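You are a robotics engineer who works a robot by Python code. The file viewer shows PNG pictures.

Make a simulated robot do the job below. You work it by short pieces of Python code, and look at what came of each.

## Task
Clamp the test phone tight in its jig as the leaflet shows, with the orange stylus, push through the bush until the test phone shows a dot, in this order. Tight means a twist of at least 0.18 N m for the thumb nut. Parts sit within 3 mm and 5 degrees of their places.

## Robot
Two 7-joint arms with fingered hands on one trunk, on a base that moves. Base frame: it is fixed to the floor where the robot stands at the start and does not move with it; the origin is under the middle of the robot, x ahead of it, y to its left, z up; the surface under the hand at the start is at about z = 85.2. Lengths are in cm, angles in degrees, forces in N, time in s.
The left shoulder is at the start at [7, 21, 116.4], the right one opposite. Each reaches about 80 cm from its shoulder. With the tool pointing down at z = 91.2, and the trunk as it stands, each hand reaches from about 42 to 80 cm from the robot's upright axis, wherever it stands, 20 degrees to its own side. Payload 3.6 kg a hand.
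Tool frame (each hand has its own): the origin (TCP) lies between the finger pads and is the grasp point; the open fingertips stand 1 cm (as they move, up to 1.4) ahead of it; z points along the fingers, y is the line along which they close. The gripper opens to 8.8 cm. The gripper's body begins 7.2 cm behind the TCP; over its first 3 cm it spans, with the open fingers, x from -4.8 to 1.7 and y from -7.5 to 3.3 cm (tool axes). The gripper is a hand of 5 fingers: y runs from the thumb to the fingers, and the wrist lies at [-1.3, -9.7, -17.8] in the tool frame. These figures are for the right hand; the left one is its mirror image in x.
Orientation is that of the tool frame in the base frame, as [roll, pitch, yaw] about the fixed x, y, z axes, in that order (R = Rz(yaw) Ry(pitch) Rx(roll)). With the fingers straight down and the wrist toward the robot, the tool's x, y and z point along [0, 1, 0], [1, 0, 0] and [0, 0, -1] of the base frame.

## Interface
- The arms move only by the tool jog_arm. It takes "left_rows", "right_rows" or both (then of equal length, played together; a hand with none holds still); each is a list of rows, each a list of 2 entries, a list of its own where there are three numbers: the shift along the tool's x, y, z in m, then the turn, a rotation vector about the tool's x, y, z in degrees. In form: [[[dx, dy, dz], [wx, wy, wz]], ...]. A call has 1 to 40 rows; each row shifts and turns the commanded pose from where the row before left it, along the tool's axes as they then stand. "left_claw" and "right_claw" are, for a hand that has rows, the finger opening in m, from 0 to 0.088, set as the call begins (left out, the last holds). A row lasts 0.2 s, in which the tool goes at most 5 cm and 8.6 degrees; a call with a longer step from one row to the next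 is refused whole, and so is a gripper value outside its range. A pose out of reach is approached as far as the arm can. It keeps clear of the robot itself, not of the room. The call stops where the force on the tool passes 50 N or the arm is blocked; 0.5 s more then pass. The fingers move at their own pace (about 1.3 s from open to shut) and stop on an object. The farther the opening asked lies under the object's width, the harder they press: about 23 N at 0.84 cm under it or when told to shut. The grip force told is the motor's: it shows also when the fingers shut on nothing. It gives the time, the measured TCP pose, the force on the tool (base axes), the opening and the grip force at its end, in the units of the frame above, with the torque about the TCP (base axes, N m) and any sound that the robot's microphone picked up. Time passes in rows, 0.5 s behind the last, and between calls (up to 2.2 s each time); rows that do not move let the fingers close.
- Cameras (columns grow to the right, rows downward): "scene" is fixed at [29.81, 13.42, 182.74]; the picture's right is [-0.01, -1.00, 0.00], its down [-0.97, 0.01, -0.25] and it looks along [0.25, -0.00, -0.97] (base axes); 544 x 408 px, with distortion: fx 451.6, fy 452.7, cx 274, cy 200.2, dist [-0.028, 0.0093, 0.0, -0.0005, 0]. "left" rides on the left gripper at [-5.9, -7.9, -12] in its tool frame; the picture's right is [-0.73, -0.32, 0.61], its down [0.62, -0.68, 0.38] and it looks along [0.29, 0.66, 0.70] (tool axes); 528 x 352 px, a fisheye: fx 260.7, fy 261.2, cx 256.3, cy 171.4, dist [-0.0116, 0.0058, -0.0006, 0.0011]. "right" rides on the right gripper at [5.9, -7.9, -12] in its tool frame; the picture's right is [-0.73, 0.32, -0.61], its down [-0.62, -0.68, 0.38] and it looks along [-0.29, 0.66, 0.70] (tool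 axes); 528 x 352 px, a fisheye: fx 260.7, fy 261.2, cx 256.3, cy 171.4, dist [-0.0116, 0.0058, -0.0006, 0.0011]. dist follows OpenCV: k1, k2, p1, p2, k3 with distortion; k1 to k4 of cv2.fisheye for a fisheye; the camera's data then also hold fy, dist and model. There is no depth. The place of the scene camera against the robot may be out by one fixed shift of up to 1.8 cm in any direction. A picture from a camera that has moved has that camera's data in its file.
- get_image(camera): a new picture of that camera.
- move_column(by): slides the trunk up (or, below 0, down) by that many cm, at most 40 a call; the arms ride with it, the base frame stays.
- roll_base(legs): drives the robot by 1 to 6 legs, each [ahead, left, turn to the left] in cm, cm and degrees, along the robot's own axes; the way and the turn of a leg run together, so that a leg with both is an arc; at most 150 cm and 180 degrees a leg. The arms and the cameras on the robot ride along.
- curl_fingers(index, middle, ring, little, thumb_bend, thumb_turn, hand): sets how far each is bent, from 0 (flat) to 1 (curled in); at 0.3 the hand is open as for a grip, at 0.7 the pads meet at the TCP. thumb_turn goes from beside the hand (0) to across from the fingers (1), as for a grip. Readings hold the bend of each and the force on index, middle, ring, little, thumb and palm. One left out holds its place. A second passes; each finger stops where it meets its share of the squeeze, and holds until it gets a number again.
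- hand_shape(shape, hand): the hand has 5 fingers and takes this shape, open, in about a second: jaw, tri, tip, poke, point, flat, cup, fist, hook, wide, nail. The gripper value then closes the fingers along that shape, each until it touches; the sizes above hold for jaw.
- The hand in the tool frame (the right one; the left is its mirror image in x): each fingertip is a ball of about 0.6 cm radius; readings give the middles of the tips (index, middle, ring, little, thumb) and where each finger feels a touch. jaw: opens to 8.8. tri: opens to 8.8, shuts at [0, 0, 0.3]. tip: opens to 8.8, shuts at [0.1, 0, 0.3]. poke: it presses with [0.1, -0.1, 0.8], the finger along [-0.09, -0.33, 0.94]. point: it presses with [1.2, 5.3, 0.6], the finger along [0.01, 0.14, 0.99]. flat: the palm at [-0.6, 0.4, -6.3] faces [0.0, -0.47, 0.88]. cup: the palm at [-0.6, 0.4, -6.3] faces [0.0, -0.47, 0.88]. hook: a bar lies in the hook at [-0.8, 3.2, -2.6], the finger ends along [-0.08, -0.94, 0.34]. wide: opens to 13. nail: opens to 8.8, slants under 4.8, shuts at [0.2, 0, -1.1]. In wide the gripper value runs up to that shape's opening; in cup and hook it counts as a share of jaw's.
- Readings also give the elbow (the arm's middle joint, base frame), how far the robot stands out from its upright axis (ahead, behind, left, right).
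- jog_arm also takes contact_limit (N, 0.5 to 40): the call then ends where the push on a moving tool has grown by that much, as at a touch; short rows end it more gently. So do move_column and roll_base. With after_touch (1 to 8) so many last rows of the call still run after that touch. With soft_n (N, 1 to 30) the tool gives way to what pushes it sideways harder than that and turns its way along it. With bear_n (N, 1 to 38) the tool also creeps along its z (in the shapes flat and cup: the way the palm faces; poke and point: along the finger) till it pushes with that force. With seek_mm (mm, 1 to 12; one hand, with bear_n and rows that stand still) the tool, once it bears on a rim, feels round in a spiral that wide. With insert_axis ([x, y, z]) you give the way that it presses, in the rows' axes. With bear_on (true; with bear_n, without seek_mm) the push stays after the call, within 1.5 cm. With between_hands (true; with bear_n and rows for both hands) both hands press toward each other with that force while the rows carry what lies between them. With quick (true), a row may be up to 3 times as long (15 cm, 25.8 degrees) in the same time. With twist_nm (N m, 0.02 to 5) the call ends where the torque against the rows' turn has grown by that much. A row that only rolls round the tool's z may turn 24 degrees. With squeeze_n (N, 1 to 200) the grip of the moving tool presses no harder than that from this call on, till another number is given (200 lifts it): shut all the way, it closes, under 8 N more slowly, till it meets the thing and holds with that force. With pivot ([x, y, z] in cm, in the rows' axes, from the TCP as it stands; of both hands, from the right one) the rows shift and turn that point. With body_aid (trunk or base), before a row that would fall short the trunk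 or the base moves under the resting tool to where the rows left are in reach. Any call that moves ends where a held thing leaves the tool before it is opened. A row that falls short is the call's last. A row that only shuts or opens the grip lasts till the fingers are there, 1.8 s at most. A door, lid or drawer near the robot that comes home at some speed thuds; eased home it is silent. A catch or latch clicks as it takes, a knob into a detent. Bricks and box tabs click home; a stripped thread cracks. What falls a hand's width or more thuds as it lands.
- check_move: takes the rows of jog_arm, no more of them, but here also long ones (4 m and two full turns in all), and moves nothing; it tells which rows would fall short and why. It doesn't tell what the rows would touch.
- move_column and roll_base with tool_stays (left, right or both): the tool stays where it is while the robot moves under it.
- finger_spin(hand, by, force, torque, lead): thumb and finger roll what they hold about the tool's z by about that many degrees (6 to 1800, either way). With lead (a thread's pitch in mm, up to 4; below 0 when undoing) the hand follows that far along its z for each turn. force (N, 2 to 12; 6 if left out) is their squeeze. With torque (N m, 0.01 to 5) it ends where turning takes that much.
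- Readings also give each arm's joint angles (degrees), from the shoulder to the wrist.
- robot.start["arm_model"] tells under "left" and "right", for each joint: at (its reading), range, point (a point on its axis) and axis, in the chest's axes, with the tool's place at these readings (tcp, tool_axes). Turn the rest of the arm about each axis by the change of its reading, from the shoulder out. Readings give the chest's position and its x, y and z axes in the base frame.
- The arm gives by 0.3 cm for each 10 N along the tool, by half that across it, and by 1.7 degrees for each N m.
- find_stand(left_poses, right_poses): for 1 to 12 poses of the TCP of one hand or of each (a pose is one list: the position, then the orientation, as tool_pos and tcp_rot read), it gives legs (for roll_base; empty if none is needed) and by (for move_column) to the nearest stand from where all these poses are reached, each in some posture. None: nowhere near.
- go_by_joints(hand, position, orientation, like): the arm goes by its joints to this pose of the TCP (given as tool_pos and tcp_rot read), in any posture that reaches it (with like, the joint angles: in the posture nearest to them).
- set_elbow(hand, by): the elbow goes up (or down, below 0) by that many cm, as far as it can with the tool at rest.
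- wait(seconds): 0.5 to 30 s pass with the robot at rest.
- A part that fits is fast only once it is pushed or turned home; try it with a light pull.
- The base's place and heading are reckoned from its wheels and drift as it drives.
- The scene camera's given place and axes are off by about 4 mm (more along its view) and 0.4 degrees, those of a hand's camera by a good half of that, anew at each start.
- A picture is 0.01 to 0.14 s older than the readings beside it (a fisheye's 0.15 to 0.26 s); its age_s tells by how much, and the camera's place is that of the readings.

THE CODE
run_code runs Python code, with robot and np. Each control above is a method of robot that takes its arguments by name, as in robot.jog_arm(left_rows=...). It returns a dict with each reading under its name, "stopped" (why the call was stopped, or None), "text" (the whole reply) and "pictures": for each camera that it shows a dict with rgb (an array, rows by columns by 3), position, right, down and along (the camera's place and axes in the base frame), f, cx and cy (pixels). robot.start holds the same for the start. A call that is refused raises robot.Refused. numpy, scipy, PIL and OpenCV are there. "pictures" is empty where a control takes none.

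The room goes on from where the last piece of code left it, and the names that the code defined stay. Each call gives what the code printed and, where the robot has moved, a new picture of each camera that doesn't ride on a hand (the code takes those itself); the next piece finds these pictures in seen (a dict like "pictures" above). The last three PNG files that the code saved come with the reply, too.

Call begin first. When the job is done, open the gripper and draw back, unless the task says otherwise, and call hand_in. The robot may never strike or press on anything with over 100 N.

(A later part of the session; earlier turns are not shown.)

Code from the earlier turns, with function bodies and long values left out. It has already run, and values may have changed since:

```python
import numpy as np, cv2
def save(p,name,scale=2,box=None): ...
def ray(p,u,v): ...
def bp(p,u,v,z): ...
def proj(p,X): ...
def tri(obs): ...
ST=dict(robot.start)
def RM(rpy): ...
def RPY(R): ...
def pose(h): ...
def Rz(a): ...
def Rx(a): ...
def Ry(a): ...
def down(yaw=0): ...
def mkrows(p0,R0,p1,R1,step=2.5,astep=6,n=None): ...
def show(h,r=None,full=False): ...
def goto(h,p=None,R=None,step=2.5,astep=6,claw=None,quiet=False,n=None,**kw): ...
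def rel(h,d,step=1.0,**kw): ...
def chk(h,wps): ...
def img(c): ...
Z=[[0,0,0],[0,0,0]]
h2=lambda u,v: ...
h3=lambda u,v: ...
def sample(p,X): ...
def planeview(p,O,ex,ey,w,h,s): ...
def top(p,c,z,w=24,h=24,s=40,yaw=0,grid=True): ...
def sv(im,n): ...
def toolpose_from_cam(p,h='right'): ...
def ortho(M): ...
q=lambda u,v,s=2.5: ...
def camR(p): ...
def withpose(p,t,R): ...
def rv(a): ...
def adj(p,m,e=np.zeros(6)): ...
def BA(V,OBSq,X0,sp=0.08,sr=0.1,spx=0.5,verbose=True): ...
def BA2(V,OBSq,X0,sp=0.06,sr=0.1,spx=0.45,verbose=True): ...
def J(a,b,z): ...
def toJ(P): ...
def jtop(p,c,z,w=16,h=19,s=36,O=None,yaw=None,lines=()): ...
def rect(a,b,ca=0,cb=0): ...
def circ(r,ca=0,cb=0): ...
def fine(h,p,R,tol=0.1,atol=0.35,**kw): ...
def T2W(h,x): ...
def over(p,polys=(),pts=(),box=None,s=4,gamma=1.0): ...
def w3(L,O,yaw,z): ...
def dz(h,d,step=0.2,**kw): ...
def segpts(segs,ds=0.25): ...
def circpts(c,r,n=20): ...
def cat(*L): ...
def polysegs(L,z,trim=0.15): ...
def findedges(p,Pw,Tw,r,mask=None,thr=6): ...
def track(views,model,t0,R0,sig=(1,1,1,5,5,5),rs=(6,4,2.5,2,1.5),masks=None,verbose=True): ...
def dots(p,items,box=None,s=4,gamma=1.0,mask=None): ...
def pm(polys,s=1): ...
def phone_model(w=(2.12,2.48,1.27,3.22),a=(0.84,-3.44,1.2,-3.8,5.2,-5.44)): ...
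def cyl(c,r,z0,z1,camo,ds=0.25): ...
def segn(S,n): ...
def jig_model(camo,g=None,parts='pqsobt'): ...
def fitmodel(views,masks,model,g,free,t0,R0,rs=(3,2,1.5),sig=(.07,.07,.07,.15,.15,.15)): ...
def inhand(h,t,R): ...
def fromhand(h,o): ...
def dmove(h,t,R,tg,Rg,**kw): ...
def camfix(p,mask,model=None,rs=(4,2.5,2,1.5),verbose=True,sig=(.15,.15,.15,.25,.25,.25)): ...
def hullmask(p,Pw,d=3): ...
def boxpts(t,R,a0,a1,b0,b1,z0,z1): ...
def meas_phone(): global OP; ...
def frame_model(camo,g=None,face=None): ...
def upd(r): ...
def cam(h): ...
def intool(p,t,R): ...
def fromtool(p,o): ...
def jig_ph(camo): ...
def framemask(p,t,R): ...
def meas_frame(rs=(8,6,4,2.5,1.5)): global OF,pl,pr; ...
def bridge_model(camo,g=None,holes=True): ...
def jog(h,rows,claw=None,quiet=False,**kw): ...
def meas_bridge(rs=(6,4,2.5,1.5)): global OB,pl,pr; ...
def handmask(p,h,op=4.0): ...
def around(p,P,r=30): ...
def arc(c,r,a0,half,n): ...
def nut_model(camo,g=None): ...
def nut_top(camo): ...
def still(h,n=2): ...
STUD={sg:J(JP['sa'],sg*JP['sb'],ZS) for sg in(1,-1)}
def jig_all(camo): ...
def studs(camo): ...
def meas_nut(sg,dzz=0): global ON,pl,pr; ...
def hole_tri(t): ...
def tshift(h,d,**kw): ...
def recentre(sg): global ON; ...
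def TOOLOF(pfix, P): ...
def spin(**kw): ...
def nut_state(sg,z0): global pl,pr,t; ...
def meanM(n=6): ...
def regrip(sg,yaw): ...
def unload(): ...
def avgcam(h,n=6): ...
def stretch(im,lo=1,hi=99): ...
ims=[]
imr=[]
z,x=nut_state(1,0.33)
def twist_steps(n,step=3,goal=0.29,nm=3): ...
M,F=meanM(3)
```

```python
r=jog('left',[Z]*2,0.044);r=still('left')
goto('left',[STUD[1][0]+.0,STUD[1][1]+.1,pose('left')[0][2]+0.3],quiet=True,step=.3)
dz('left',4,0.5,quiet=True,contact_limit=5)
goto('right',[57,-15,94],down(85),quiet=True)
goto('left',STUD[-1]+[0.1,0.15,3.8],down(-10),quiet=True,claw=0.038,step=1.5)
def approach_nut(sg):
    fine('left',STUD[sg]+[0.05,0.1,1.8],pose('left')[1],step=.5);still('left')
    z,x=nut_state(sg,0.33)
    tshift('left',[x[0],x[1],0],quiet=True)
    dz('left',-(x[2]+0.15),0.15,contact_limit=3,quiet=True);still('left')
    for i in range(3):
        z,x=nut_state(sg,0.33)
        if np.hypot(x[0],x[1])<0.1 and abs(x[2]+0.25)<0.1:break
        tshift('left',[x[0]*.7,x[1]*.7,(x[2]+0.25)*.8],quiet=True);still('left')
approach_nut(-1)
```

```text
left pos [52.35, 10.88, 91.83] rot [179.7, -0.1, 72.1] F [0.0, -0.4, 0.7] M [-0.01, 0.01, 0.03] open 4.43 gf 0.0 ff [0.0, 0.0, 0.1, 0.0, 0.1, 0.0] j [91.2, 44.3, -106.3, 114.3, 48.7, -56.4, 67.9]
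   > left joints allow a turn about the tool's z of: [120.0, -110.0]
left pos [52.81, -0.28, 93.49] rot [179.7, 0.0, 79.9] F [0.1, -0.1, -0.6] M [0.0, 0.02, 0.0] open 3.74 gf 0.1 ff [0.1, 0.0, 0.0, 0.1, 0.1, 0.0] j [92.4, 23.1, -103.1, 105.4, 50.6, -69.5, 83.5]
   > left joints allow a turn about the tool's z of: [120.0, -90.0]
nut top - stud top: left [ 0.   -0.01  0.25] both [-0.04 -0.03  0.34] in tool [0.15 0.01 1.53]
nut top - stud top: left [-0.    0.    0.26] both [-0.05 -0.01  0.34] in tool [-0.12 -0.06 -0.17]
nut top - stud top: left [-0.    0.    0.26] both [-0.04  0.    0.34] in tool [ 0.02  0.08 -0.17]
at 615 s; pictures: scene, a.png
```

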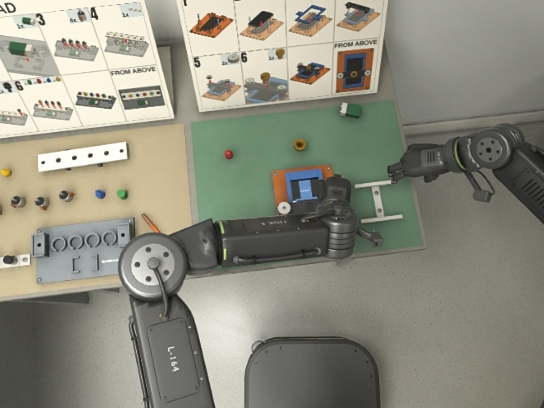

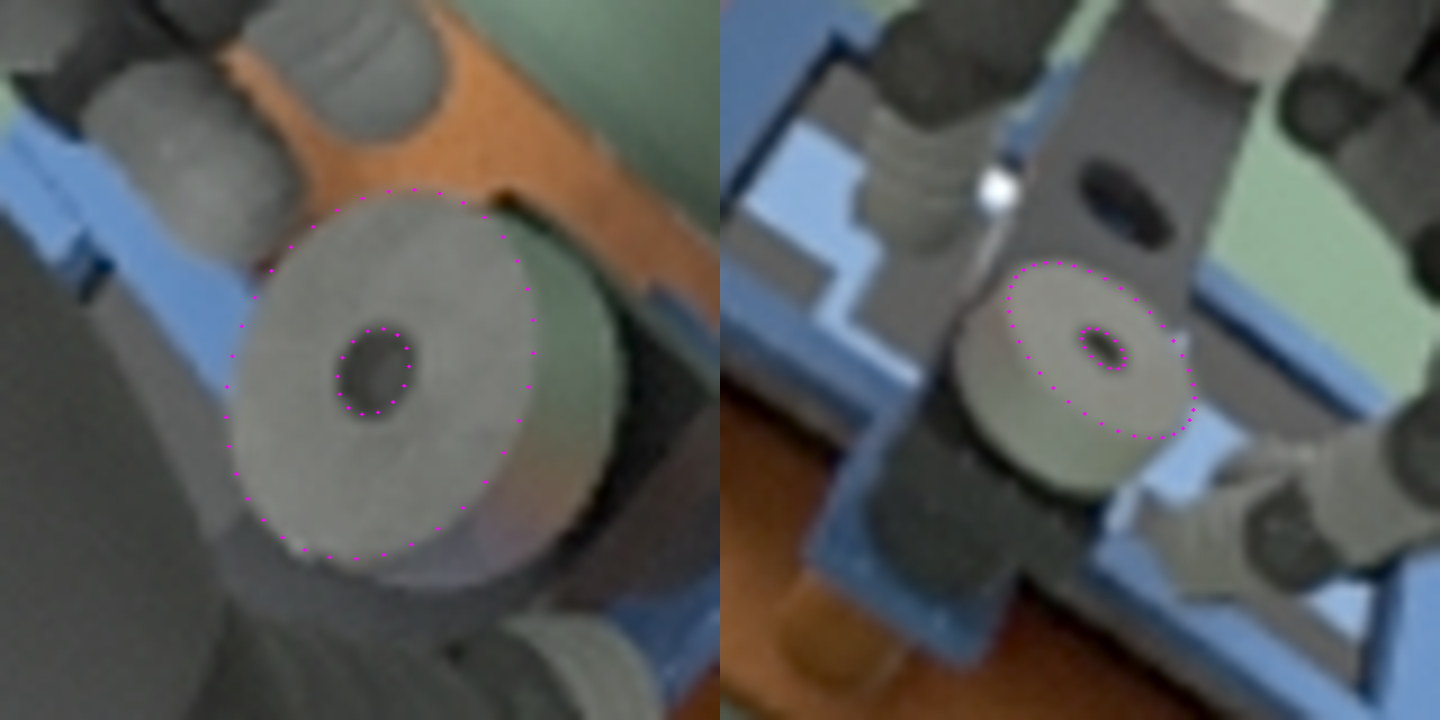

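```python
r=jog('left',[Z]*2,0.0,squeeze_n=22,quiet=True);r=jog('left',[Z]*5);print(ST['left_fingertips'],ST.get('left_touch'))
twist_steps(16,step=4,goal=0.245)
print(ST['left_fingertips'],ST.get('left_touch'))
```

```text
left pos [52.98, -0.21, 91.79] rot [179.6, 0.0, 80.1] F [3.3, -0.4, 0.3] M [0.01, -0.04, -0.04] open 1.48 gf 22.2 ff [14.5, 13.1, 0.1, 0.0, 21.1, 0.0] j [91.1, 22.9, -105.0, 104.9, 48.3, -67.9, 84.9]
   > left joints allow a turn about the tool's z of: [120.0, -90.0]
[[-0.66, 1.38, 0.38], [0.76, 1.47, 0.32], [2.17, -0.47, -5.49], [3.09, -0.53, -5.91], [-0.04, -1.52, 0.18]] [[-0.58, 1.15, 0.4], [0.57, 1.18, 0.37], None, None, [0.07, -1.17, 0.22]]
0 yaw 76.5 Mz 0.020 then 0.013 F [ 2.73 -0.6   1.53] ff [14.0, 12.8, 0.1, 0.0, 20.6, 0.0] None
1 yaw 72.6 Mz 0.050 then 0.130 F [3.15 0.58 1.29] ff [11.1, 13.4, 0.0, 0.1, 20.3, 0.0] None
2 yaw 68.5 Mz 0.110 then 0.117 F [-0.98  0.19  1.47] ff [10.4, 10.4, 0.1, 0.1, 21.6, 0.1] None
3 yaw 64.8 Mz 0.160 then 0.173 F [-0.56 -1.26  0.17] ff [10.8, 11.0, 0.1, 0.0, 21.4, 0.1] None
4 yaw 60.6 Mz 0.160 then 0.140 F [-1.12 -3.14  0.9 ] ff [13.8, 13.1, 0.1, 0.1, 22.5, 0.1] None
5 yaw 56.7 Mz 0.160 then 0.170 F [-0.91 -2.17  1.34] ff [13.2, 13.6, 0.0, 0.0, 22.4, 0.0] None
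6 yaw 52.7 Mz 0.160 then 0.173 F [-1.5  -2.75  1.11] ff [12.8, 15.2, 0.0, 0.0, 21.8, 0.0] None
7 yaw 48.8 Mz 0.150 then 0.183 F [-0.46 -0.49  1.43] ff [10.5, 12.7, 0.0, 0.1, 21.6, 0.1] None
8 yaw 44.8 Mz 0.190 then 0.193 F [-0.73 -0.07  0.11] ff [11.9, 11.8, 0.0, 0.0, 21.6, 0.1] None
9 yaw 40.7 Mz 0.210 then 0.237 F [2.   0.99 0.09] ff [10.8, 14.1, 0.1, 0.0, 22.4, 0.0] None
10 yaw 36.7 Mz 0.210 then 0.167 F [1.46 2.55 1.34] ff [13.0, 15.4, 0.1, 0.0, 23.6, 0.0] None
11 yaw 32.5 Mz 0.060 then 0.137 F [1.29 1.02 1.61] ff [8.1, 12.2, 0.1, 0.0, 21.3, 0.0] None
12 yaw 28.6 Mz 0.070 then 0.030 F [-2.1   1.22 -0.06] ff [12.2, 10.9, 0.0, 0.0, 22.0, 0.1] None
13 yaw 24.3 Mz 0.060 then 0.093 F [-4.65 -0.45  0.03] ff [10.8, 11.9, 0.0, 0.0, 23.2, 0.1] None
14 yaw 20.7 Mz 0.250 then 0.137 F [-8.97 -1.53 -0.03] ff [7.2, 11.3, 0.0, 0.0, 22.7, 0.0] None
15 yaw 16.3 Mz 0.040 then -0.013 F [-7.64  0.57 -0.21] ff [3.2, 13.1, 0.1, 0.0, 18.3, 0.0] None
[[-0.81, 0.85, 0.34], [1.37, 1.39, 0.32], [2.14, -0.35, -5.5], [3.07, -0.34, -6.0], [-0.09, -1.4, 0.25]] [[-0.33, 0.61, 0.34], [1.25, 1.05, 0.28], None, None, [0.17, -1.14, 0.18]]
at 658 s; pictures: scene
```

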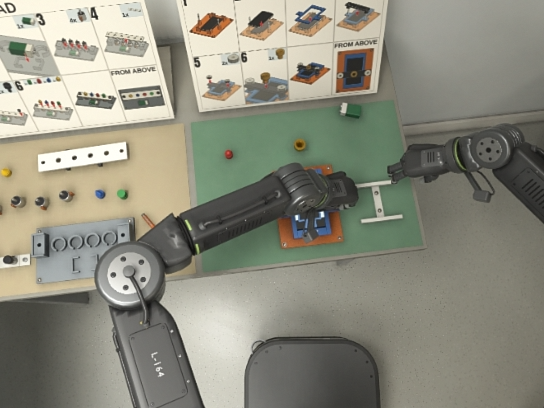

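```python
def meanM(n=6):
    M=[];F=[]
    for i in range(n):
        r=upd(robot.wait(seconds=0.5));M.append(ST['left_moment']);F.append(ST['left_mean force'])
        if 'heard' in r['text']: print([l for l in r['text'].split('\n') if 'heard' in l])
    return np.mean(M,0),np.mean(F,0)
p1=cam('left');p2=cam('right')
sv(np.hstack([over(p1,box=(220,160,320,260),s=8,gamma=.7),over(p2,box=around(p2,STUD[-1],40),s=10,gamma=.7)]),'b.png')
r=jog('left',[Z]*2,0.044);r=still('left')
dz('left',2.5,0.5,quiet=True,contact_limit=5)
goto('left',STUD[-1]+[0.1,0.15,2.8],down(0),quiet=True,claw=0.038,step=1.5)
approach_nut(-1)
```

```text
left pos [52.36, -0.43, 91.67] rot [179.5, -0.3, 16.1] F [-0.2, -0.4, 0.6] M [0.04, 0.0, -0.04] open 4.4 gf 0.1 ff [0.1, 0.0, 0.0, 0.1, 0.0, 0.0] j [88.3, 29.1, -102.6, 92.3, 97.0, -39.9, -15.5]
   > left joints allow a turn about the tool's z of: [60.0, -160.0]
left pos [53.09, -0.2, 93.47] rot [179.8, -0.3, 90.1] F [0.0, 0.4, 0.0] M [0.01, 0.01, 0.02] open 3.79 gf 0.0 ff [0.1, 0.0, 0.0, 0.0, 0.1, 0.0] j [99.0, 17.6, -112.7, 103.4, 54.1, -69.4, 98.1]
   > left joints allow a turn about the tool's z of: [50.0, -80.0]
nut top - stud top: left [ 0.01 -0.01  0.22] both [-0.05 -0.06  0.35] in tool [-0.01 -0.11  1.56]
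nut top - stud top: left [ 0.   -0.01  0.27] both [-0.05 -0.02  0.34] in tool [ 0.12 -0.04  0.01]
nut top - stud top: left [-0.   -0.    0.27] both [-0.05 -0.02  0.35] in tool [-0.04  0.02 -0.24]
at 674 s; pictures: scene, b.png, a.png
```

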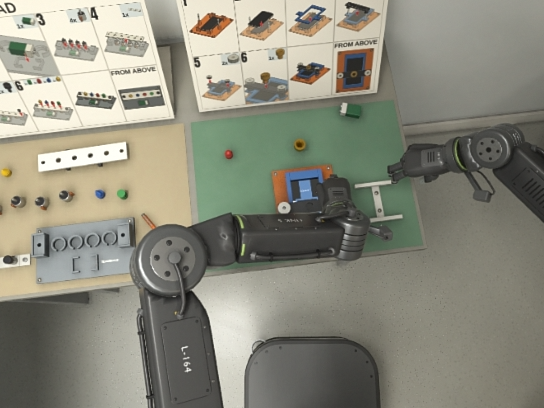

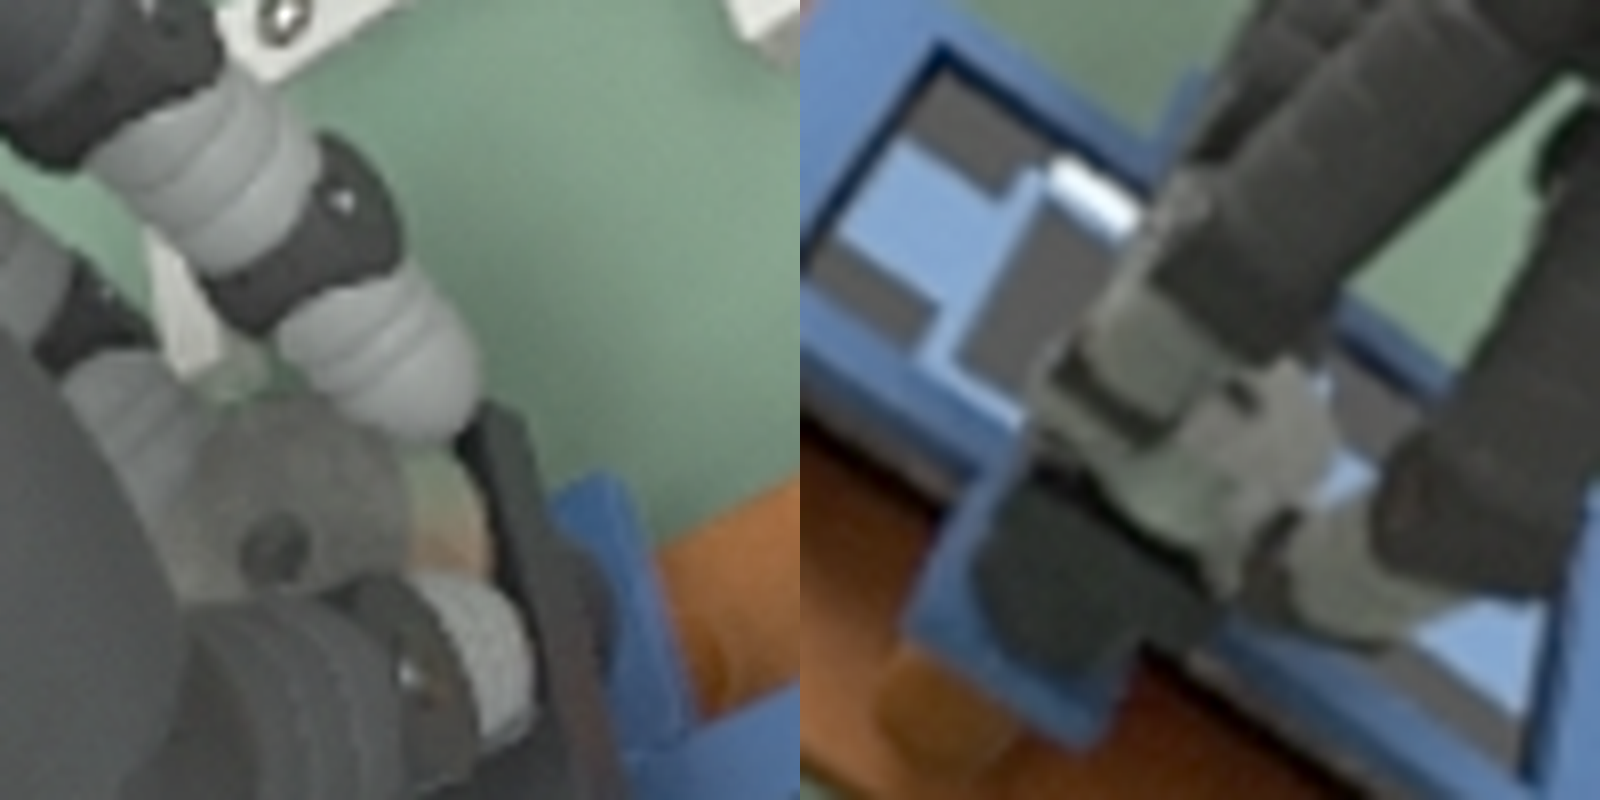

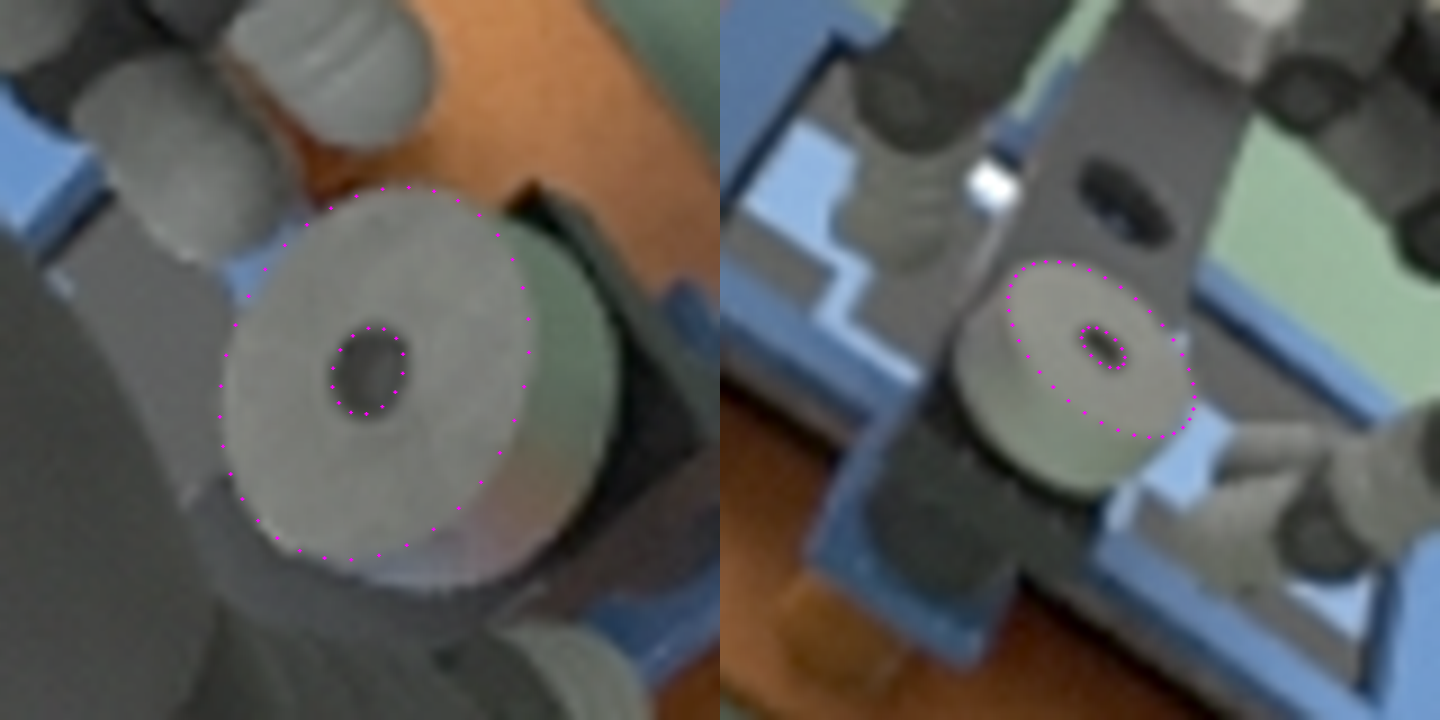

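```python
r=jog('left',[Z]*2,0.0,squeeze_n=22,quiet=True);r=jog('left',[Z]*3);print(ST['left_fingertips'],ST.get('left_touch'))
def twist_steps(n,step=3,goal=0.29,nm=3):
    for i in range(n):
        r=jog('left',[[[0,0,0],[0,0,step/2]]]*2,quiet=True,twist_nm=0.3)
        m=ST['left_moment'][2];M,F=meanM(nm);mm=(M[2]*nm+m)/(nm+1)
        print(i,'yaw',ST['left_tcp_rot'][2],'Mz %.3f then %.3f'%(m,M[2]),'F',F,'ff',ST['left_finger forces'],np.array(ST['left_fingertips'])[[0,1,4],:2].ravel(),r['stopped'])
        if mm>goal or r['stopped'] or ST['left_finger forces'][4]<3 or np.linalg.norm(F)>7:break
twist_steps(10,step=3,goal=0.245,nm=2)
```

```text
left pos [52.84, -0.17, 91.64] rot [179.9, -0.3, 90.2] F [-0.3, 0.3, -0.2] M [-0.02, 0.04, 0.06] open 1.76 gf 22.4 ff [9.5, 10.4, 0.1, 0.1, 20.0, 0.1] j [96.8, 17.3, -113.5, 102.9, 51.6, -69.1, 99.3]
   > left joints allow a turn about the tool's z of: [50.0, -80.0]
[[-0.91, 1.47, 0.3], [0.7, 1.43, 0.26], [2.19, -0.46, -5.39], [2.99, -0.58, -5.9], [-0.09, -1.5, 0.21]] [[-0.77, 1.26, 0.33], [0.53, 1.25, 0.37], None, None, [-0.08, -1.18, 0.09]]
0 yaw 87.2 Mz 0.100 then 0.075 F [-0.6  0.4 -0.1] ff [11.1, 12.2, 0.0, 0.0, 20.9, 0.0] [-0.63  1.49  0.77  1.44 -0.1  -1.6 ] None
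1 yaw 84.5 Mz 0.080 then 0.105 F [-0.74  2.06  0.05] ff [11.5, 12.0, 0.0, 0.0, 19.6, 0.1] [-0.63  1.49  0.77  1.44  0.22 -1.56] None
2 yaw 81.5 Mz 0.140 then 0.125 F [ 1.43  2.88 -0.04] ff [12.1, 9.8, 0.1, 0.0, 18.4, 0.0] [-0.83  1.59  0.83  1.29  0.12 -1.55] None
3 yaw 78.3 Mz 0.110 then 0.105 F [ 0.2   4.99 -0.22] ff [12.1, 11.3, 0.0, 0.0, 20.4, 0.1] [-0.67  1.64  0.83  1.29 -0.04 -1.46] None
4 yaw 75.5 Mz 0.170 then 0.130 F [1.98 3.94 0.53] ff [12.5, 11.2, 0.0, 0.0, 20.7, 0.1] [-0.67  1.64  0.63  1.27  0.09 -1.41] None
5 yaw 72.5 Mz 0.190 then 0.165 F [ 1.66  5.05 -0.07] ff [11.9, 12.0, 0.0, 0.1, 21.2, 0.0] [-0.67  1.64  0.63  1.27  0.   -1.55] None
6 yaw 69.6 Mz 0.170 then 0.190 F [-0.49  4.11  0.71] ff [10.5, 12.3, 0.0, 0.0, 21.5, 0.1] [-0.75  1.5   0.63  1.27 -0.07 -1.68] None
7 yaw 66.6 Mz 0.220 then 0.210 F [-0.49  3.68  0.82] ff [10.0, 12.5, 0.0, 0.0, 21.6, 0.0] [-0.75  1.5   0.63  1.27 -0.07 -1.68] None
8 yaw 63.8 Mz 0.220 then 0.205 F [1.15 3.36 0.81] ff [9.9, 14.7, 0.1, 0.0, 21.1, 0.1] [-0.79  1.48  0.63  1.27  0.03 -1.48] None
9 yaw 60.8 Mz 0.260 then 0.245 F [-0.62  2.01  0.32] ff [10.0, 13.2, 0.0, 0.0, 21.3, 0.0] [-0.79  1.48  0.63  1.27  0.03 -1.48] None
at 694 s; pictures: scene
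```

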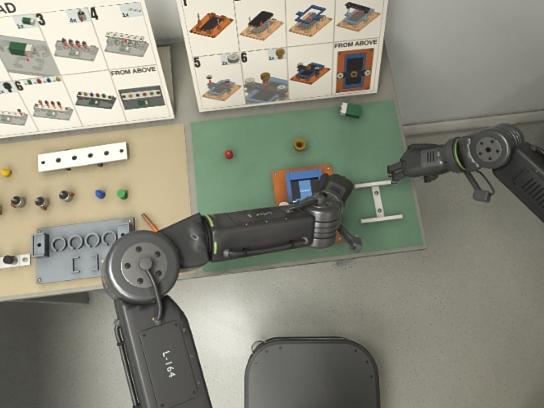

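```python
def one(step,nm=2):
    r=jog('left',[[[0,0,0],[0,0,step/2]]]*2,quiet=True)
    m=ST['left_moment'][2];M,F=meanM(nm);mm=(M[2]*nm+m)/(nm+1)
    print('yaw',ST['left_tcp_rot'][2],'Mz %.3f'%mm,'F',F,'ff',ST['left_finger forces'],np.array(ST['left_fingertips'])[[0,1,4],:2].ravel(),r['stopped'])
    return mm
for i in range(8):
    m=one(-2.5)
    if m<0.06:break
print('reload')
for i in range(10):
    m=one(2.5)
    if m>0.25 or ST['left_finger forces'][4]<3:break
```

```text
yaw 63.1 Mz 0.180 F [-1.48  1.53  0.8 ] ff [10.3, 13.0, 0.0, 0.0, 21.6, 0.0] [-0.79  1.48  0.7   1.31  0.03 -1.48] None
yaw 65.3 Mz 0.140 F [-1.35  0.55  0.23] ff [11.2, 12.2, 0.0, 0.0, 21.3, 0.1] [-0.83  1.42  0.7   1.31  0.06 -1.61] None
yaw 67.6 Mz 0.063 F [-0.63  0.71 -0.17] ff [11.4, 12.0, 0.0, 0.0, 20.6, 0.0] [-0.83  1.42  0.7   1.31  0.06 -1.61] None
yaw 69.9 Mz 0.020 F [ 1.98 -1.05 -0.03] ff [12.8, 11.7, 0.0, 0.0, 18.9, 0.0] [-0.68  1.46  0.7   1.31  0.09 -1.55] None
reload
yaw 67.6 Mz -0.013 F [ 0.35 -0.01 -0.13] ff [10.7, 8.7, 0.0, 0.0, 16.4, 0.1] [-0.75  1.48  0.68  1.46 -0.05 -1.57] None
yaw 65.5 Mz 0.017 F [-0.31 -1.01  0.15] ff [12.9, 9.1, 0.0, 0.0, 19.2, 0.0] [-0.75  1.48  0.84  1.34 -0.13 -1.59] None
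yaw 63.2 Mz 0.097 F [ 1.28  0.97 -0.28] ff [12.2, 11.3, 0.1, 0.0, 19.8, 0.0] [-0.75  1.48  0.84  1.34 -0.01 -1.62] None
yaw 60.4 Mz 0.157 F [-0.33  1.44 -0.15] ff [11.4, 10.9, 0.0, 0.1, 21.0, 0.1] [-0.75  1.48  0.84  1.34 -0.01 -1.62] None
yaw 58.2 Mz 0.200 F [-0.38  1.48  1.17] ff [11.4, 11.7, 0.1, 0.0, 21.7, 0.0] [-0.65  1.47  0.84  1.34 -0.01 -1.62] None
yaw 55.4 Mz 0.230 F [-1.11  1.58  0.06] ff [11.1, 12.0, 0.1, 0.1, 22.2, 0.0] [-0.65  1.47  0.84  1.34 -0.01 -1.62] None
yaw 53.3 Mz 0.247 F [-3.86 -0.3   0.38] ff [10.9, 11.1, 0.0, 0.0, 22.5, 0.1] [-0.65  1.47  0.84  1.34  0.09 -1.58] None
yaw 50.6 Mz 0.083 F [14.46 -4.18  2.02] ff [11.6, 0.0, 0.0, 0.0, 0.0, 0.0] [-1.01  0.75  0.72  0.67  0.89  0.61] None
at 716 s; pictures: scene
```

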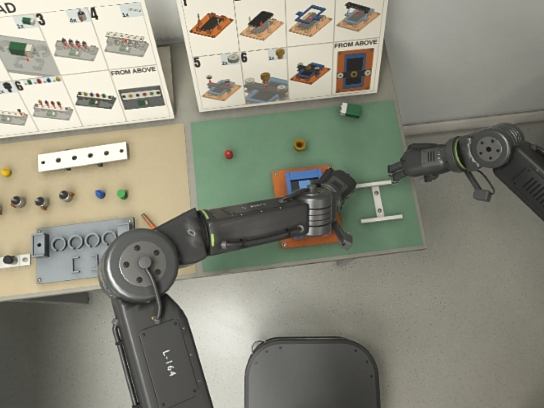

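```python
r=jog('left',[Z]*2,0.044,quiet=True);r=still('left')
goto('left',[STUD[-1][0]+.0,STUD[-1][1]+.1,pose('left')[0][2]+0.3],quiet=True,step=.3)
dz('left',3.5,0.5,quiet=True,contact_limit=5)
goto('left',STUD[-1]+[0.1,0.15,3.8],down(-5),quiet=True,step=1.5)
upd(robot.hand_shape(shape='tip',hand='left'));jog('left',[Z]*3,0.036,quiet=True)
approach_nut(-1)
y0=ST['left_tcp_rot'][2]
r=spin(by=120,force=10,torque=0.24);print(y0,ST['left_tcp_rot'][2]);print(r['text'][-700:])
still('left');z,x=nut_state(-1,0.33)
```

```text
left pos [52.98, -0.13, 93.39] rot [179.7, 0.1, 84.9] F [0.1, 0.2, 0.9] M [0.03, 0.04, 0.02] open 3.5 gf 0.0 ff [0.0, 0.0, 0.1, 0.0, 0.0, 0.0] j [100.3, 18.6, -114.8, 104.3, 53.5, -64.4, 95.3]
   > left joints allow a turn about the tool's z of: [50.0, -80.0]
nut top - stud top: left [ 0.   -0.01  0.25] both [-0.04 -0.01  0.32] in tool [ 0.08 -0.06  1.43]
nut top - stud top: left [-0.01  0.01  0.27] both [-0.05 -0.01  0.33] in tool [-0.12  0.05 -0.24]
nut top - stud top: left [-0.    0.    0.23] both [-0.04 -0.    0.33] in tool [ 0.05 -0.09 -0.23]
nut top - stud top: left [-0.    0.    0.25] both [-0.05 -0.01  0.33] in tool [ 0.07 -0.02 -0.17]
left pos [53.01, -0.33, 91.76] rot [179.7, 0.1, 84.9] F [-0.9, -0.7, 0.0] M [-0.02, -0.03, 0.01] open 2.9 gf 0.0 ff [0.0, 0.0, 0.1, 0.0, 0.0, 0.0] j [98.5, 17.8, -116.2, 103.4, 51.1, -63.4, 96.8]
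   > fingers rolled: 120.0
   > strokes: 8
time 754.7 {'stopped': None, 'fingers rolled': 120.0, 'strokes': 8}
84.9 84.9
.08]
right_moment: [-0.02, 0.0, -0.04]
right_opening: 4.16
right_gripper_force: 0.2
right_shape: tri
right_bend: [0.51, 0.51, 0.95, 0.96, 0.52, 1.0]
right_finger forces: [0.0, 0.1, 0.0, 0.0, 0.0, 0.1]
right_fingertips: [[0.67, 2.62, 0.39], [-0.95, 2.72, 0.28], [-2.05, -0.6, -4.61], [-3.11, -0.7, -5.18], [0.01, -2.73, 0.31]]
right_joint angles: [87.9, 40.9, -98.6, 76.2, 123.3, -58.4, -61.7]
right_elbow: [31.99, -38.82, 117.12]
trunk travel left (down, up): [-71.9, 22.1]
robot x, y, heading: [0.01, -0.22, -0.1]
stands out: [62.6, 26.7, 34.4, 46.0]
chest position: [0.42, -0.04, 118.53]
chest axes: [[1.0, 0.0, -0.0035], [0.0, 1.0, 0.0007], [0.0035, -0.0007, 1.0]]
fingers rolled: 120.0
strokes: 8
nut top - stud top: left [-0.    0.    0.24] both [-0.05 -0.01  0.34] in tool [ 0.09 -0.07 -0.17]
at 755 s; pictures: scene, a.png
```

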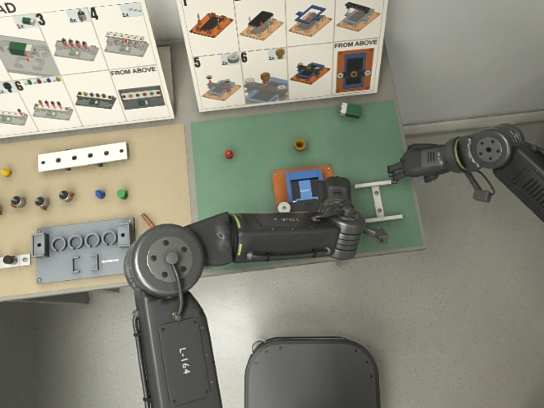

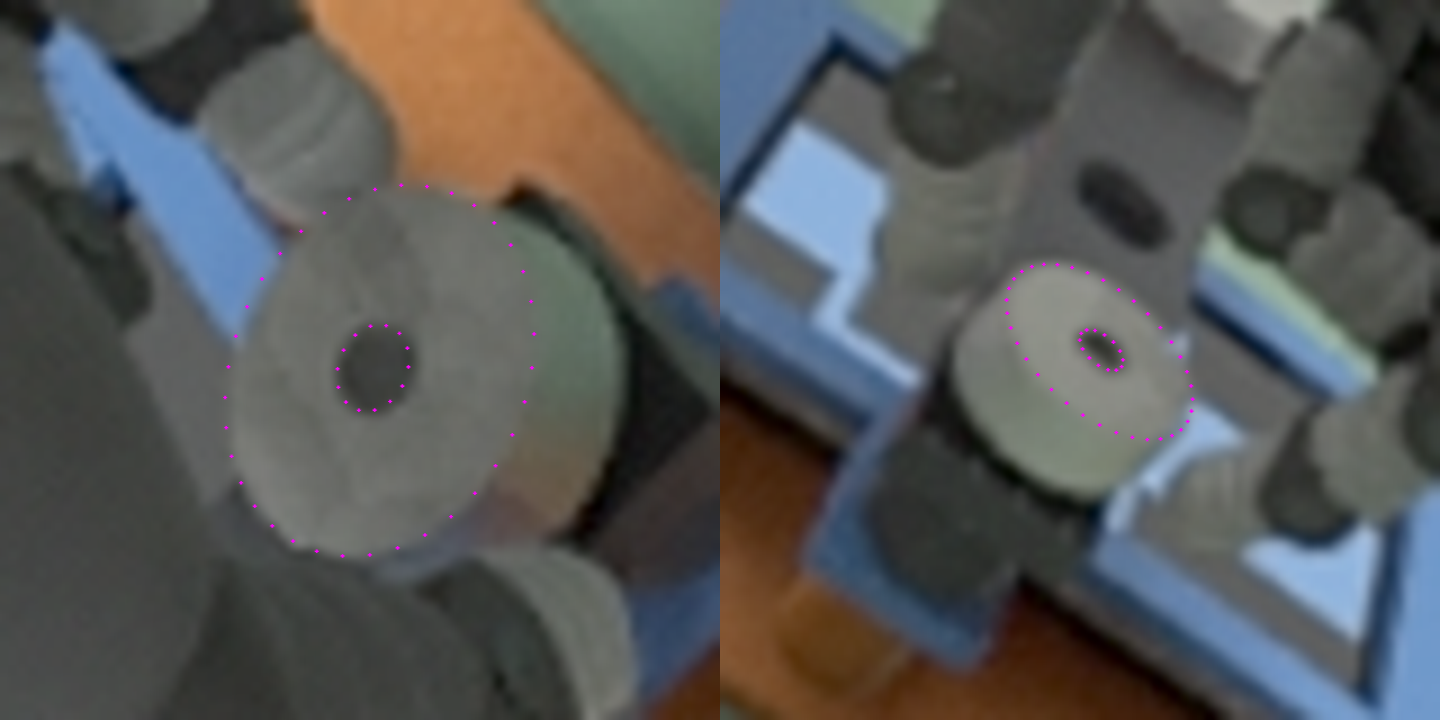

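```python
print(pose('left'),ST['left_opening'],ST['left_shape'])
pl=cam('left');pr=cam('right');ps=img('scene')
sv(over(pl,s=2.5,gamma=.8),'a.png');sv(over(pr,s=2.5,gamma=.8),'b.png');sv(over(ps,s=2.5),'c.png')
```

```text
(array([52.94, -0.18, 91.75]), array([[ 0.09,  1.  ,  0.01],
       [ 1.  , -0.09, -0.  ],
       [-0.  ,  0.01, -1.  ]])) 2.97 tip
at 755 s; pictures: a.png, b.png, c.png
```

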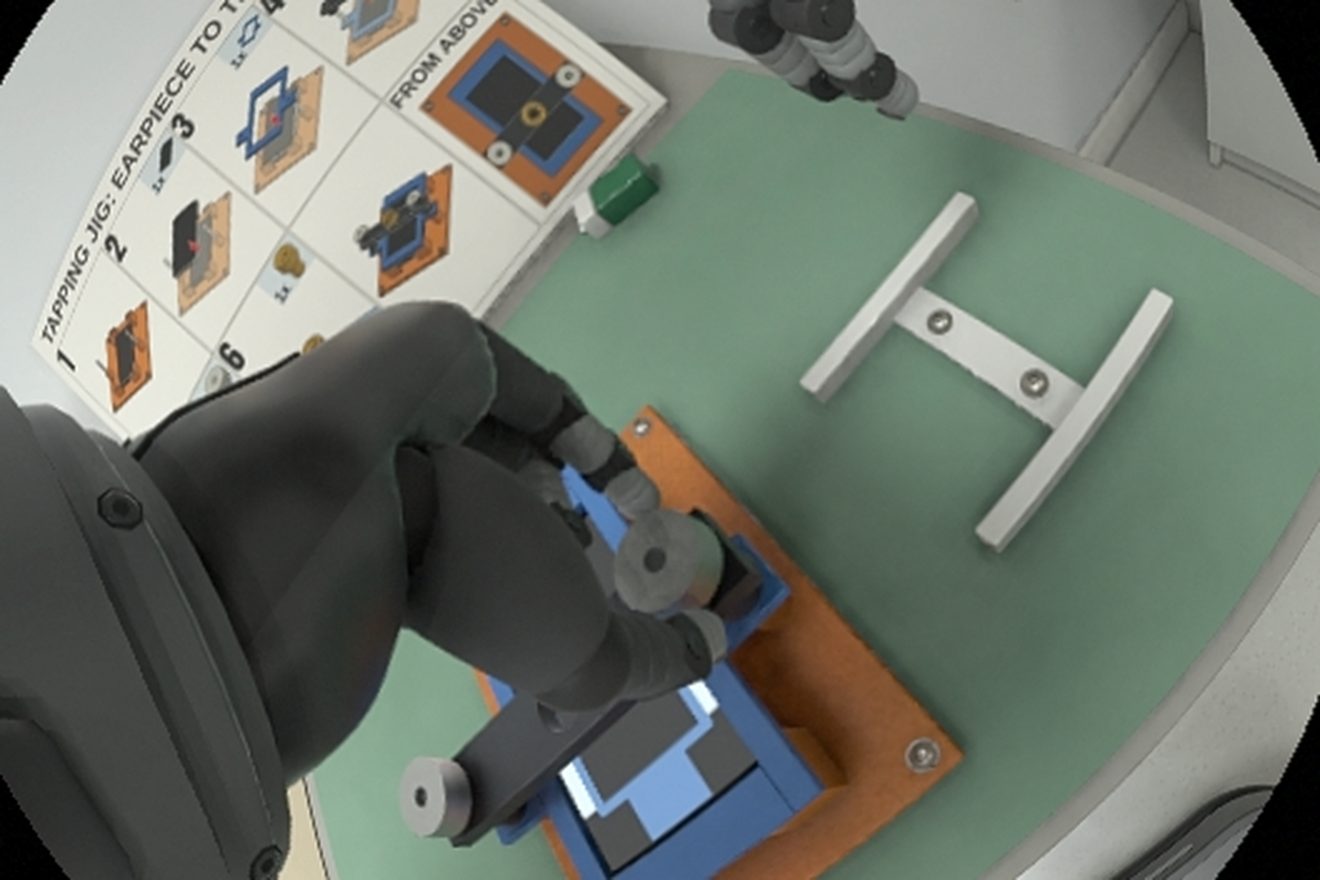

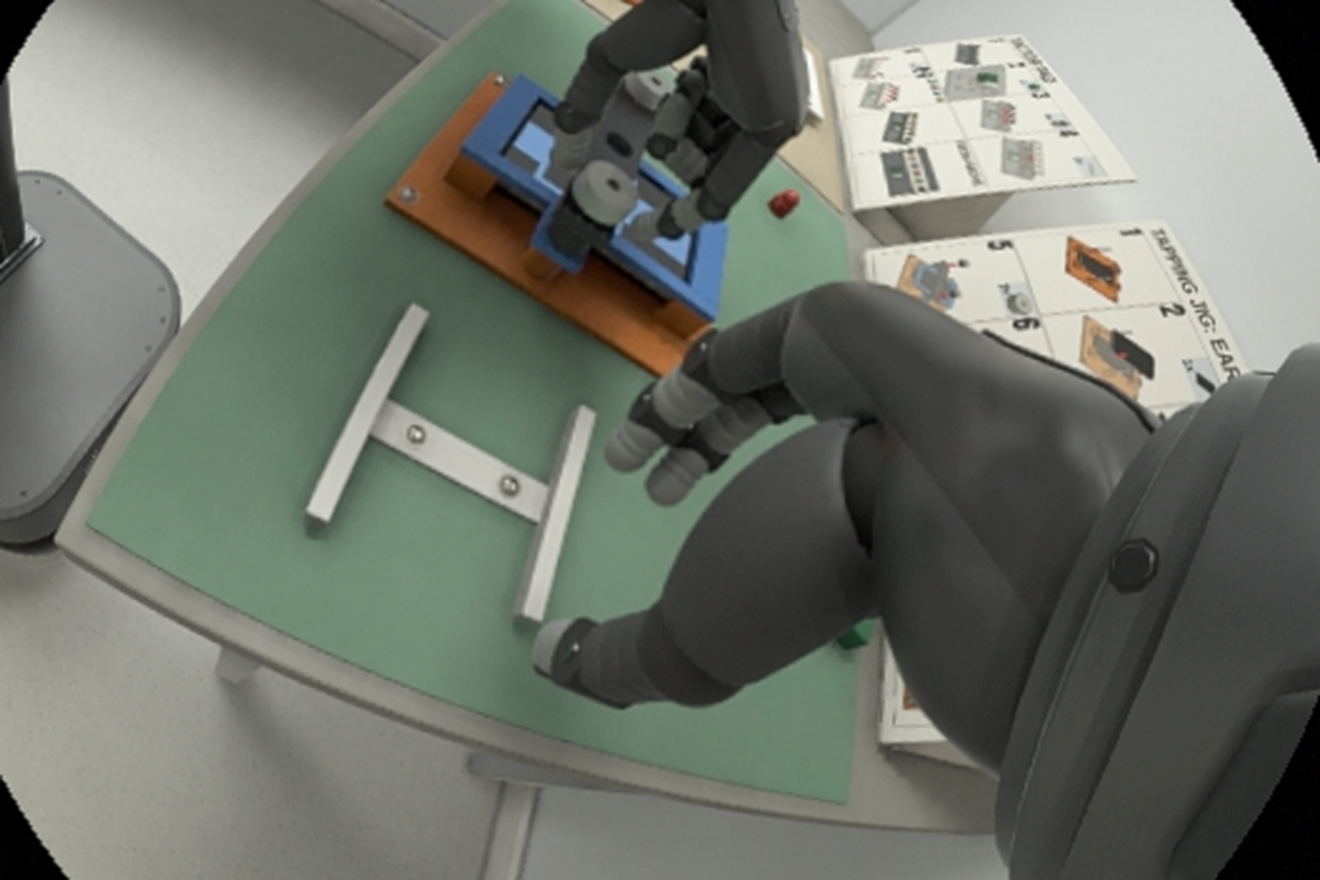

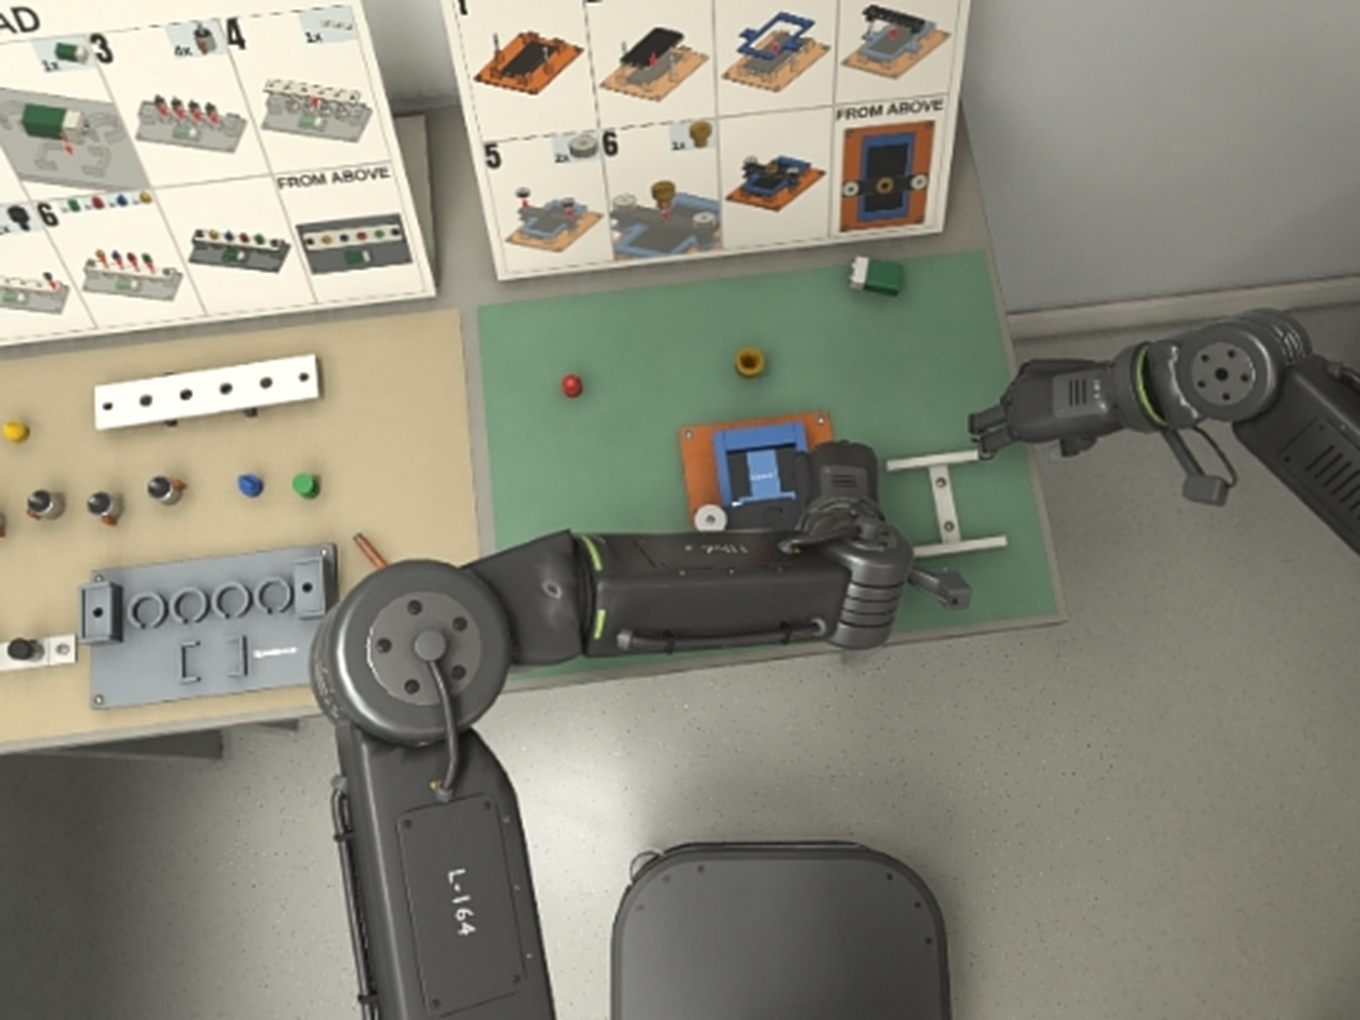

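```python
z,x=nut_state(-1,0.33)
r=spin(by=360,force=6,torque=0.22)
print(r['text'][:1500])
still('left');z,x=nut_state(-1,0.33)
```

```text
nut top - stud top: left [-0.    0.    0.25] both [-0.05 -0.01  0.33] in tool [ 0.08 -0.07 -0.17]
left pos [53.06, -0.33, 91.78] rot [-179.9, 0.3, 104.2] F [0.2, 0.5, 0.4] M [-0.02, 0.04, 0.0] open 4.18 gf 0.1 ff [0.0, 0.0, 0.0, 0.0, 0.0, 0.0] j [99.0, 11.6, -116.3, 99.0, 57.3, -74.5, 112.2] STOPPED: the twist at the wrist rose to the torque asked for
   > fingers rolled: 54.0
   > strokes: 2
   > stopped: the twist at the wrist rose to the torque asked for
time 788.8 {'stopped': 'the twist at the wrist rose to the torque asked for', 'fingers rolled': 54.0, 'strokes': 2}
time: 788.8
left_tool_pos: [53.06, -0.33, 91.78]
left_tcp_rot: [-179.9, 0.3, 104.2]
left_contact_force: [0.2, 0.5, 0.4]
left_moment: [-0.02, 0.04, 0.0]
left_opening: 4.18
left_gripper_force: 0.1
left_shape: tip
left_bend: [0.51, 0.93, 0.95, 0.96, 0.51, 1.0]
left_finger forces: [0.0, 0.0, 0.0, 0.0, 0.0, 0.0]
left_fingertips: [[-0.04, 2.68, 0.34], [0.71, -0.27, -3.89], [2.08, -0.59, -4.57], [2.98, -0.74, -5.16], [0.02, -2.75, 0.29]]
left_joint angles: [99.0, 11.6, -116.3, 99.0, 57.3, -74.5, 112.2]
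left_elbow: [37.34, 24.74, 121.69]
right_tool_pos: [57.03, -15.13, 94.18]
right_tcp_rot: [-180.0, -0.1, 175.0]
right_contact_force: [0.2, -0.5, 0.4]
right_moment: [0.0, 0.01, 0.0]
right_opening: 4.16
right_gripper_force: 0.1
right_shape: tri
right_bend: [0.51, 0.51, 0.95, 0.96, 0.52, 1.0]
right_finger forces: [0.0, 0.0, 0.0, 0.0, 0.0, 0.0]
right_fingertips: [[0.67, 2.62, 0.39], [-0.95, 2.72, 0.28], [-2.05, -0.6, -4.61], [-3.11, -0.7, -5.18], [0.01, -2.73, 0.31]]
right_joint angles: [88.0, 40.9, -98.6, 76.3, 123.3, -58.5, -61.7]
right_elbow: [32.04, -38.81, 117.08]
trunk travel left (down, up): [-72.3, 21.7]
robot x, y, heading: [0.01, -0.22, -0.1]
stands out: [62.6, 26.7, 30.9, 46.0]
chest position: [0.46, -0.21, 118.34]
chest axes: [[1.0, 0.0, -0.0036], [0.0, 1.0, 0.0011], [0.0036, -0.0011, 1.0]]
fingers rolled: 54.0
strokes: 2
stopped: the twist at the wrist rose to the torque asked for
nut top - stud top: left [ 0.   -0.    0.23] both [-0.05 -0.06  0.35] in tool [ 0.17 -0.09 -0.16]
at 789 s; pictures: scene, a.png
```

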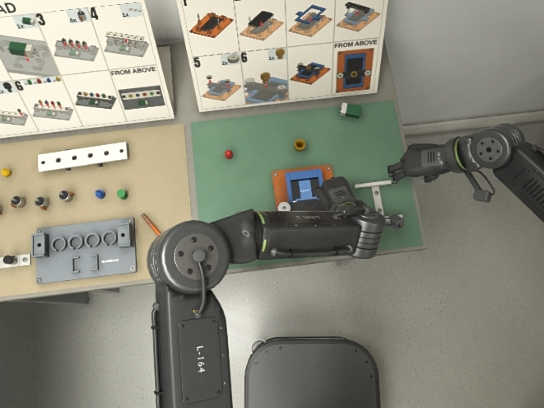

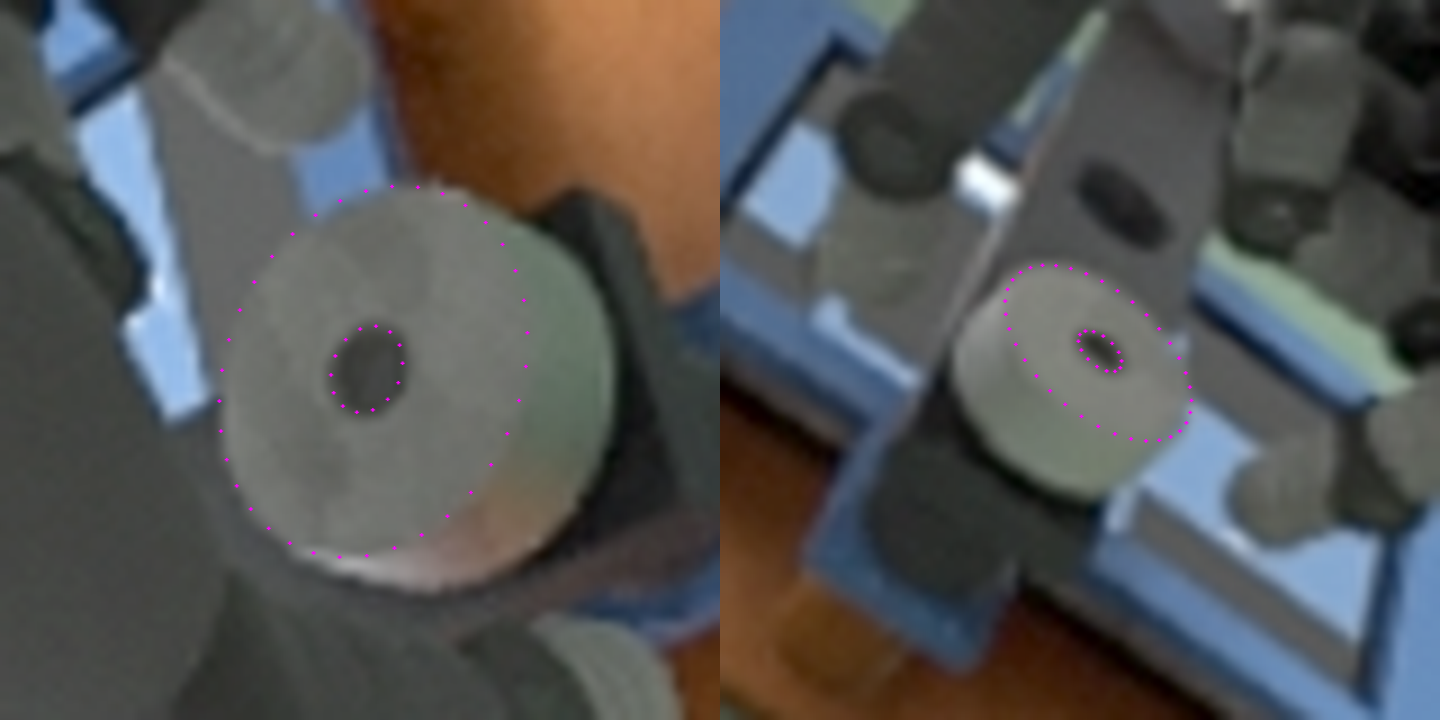

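```python
dz('left',3.0,0.5,quiet=True)
goto('left',STUD[1]+[0.05,0.1,3.2],down(-5),claw=0.034)
approach_nut(1)
show('left',still('left'))
```

```text
left pos [51.72, 10.53, 94.8] rot [179.8, 0.3, 85.1] F [-1.2, -0.1, 0.7] M [-0.01, 0.03, 0.03] open 3.28 gf 0.0 ff [0.0, 0.0, 0.0, 0.1, 0.1, 0.0] j [111.7, 35.5, -126.0, 117.3, 52.8, -55.9, 93.0]
   > left joints allow a turn about the tool's z of: [40.0, -100.0]
left pos [51.82, 10.44, 93.25] rot [179.8, 0.1, 85.2] F [1.0, -0.7, 0.4] M [0.03, 0.01, 0.02] open 3.28 gf 0.1 ff [0.0, 0.0, 0.0, 0.1, 0.0, 0.0] j [109.2, 35.0, -126.1, 116.5, 50.3, -55.9, 94.3]
   > left joints allow a turn about the tool's z of: [40.0, -100.0]
nut top - stud top: left [ 0.01 -0.02  0.25] both [-0.04 -0.08  0.35] in tool [ 0.04 -0.1   1.35]
nut top - stud top: left [ 0.   -0.01  0.24] both [-0.02 -0.04  0.33] in tool [ 0.07  0.1  -0.15]
nut top - stud top: left [ 0.   -0.01  0.24] both [-0.02 -0.05  0.34] in tool [-0.03 -0.01 -0.21]
left pos [51.69, 10.55, 91.67] rot [179.8, 0.1, 84.7] F [0.8, 0.1, 0.3] M [0.0, -0.02, 0.0] open 3.28 gf 0.1 ff [0.1, 0.0, 0.0, 0.0, 0.0, 0.0] j [106.8, 35.0, -126.4, 115.9, 47.6, -55.3, 95.1]
   > left joints allow a turn about the tool's z of: [40.0, -100.0]
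at 801 s; pictures: scene, a.png
```

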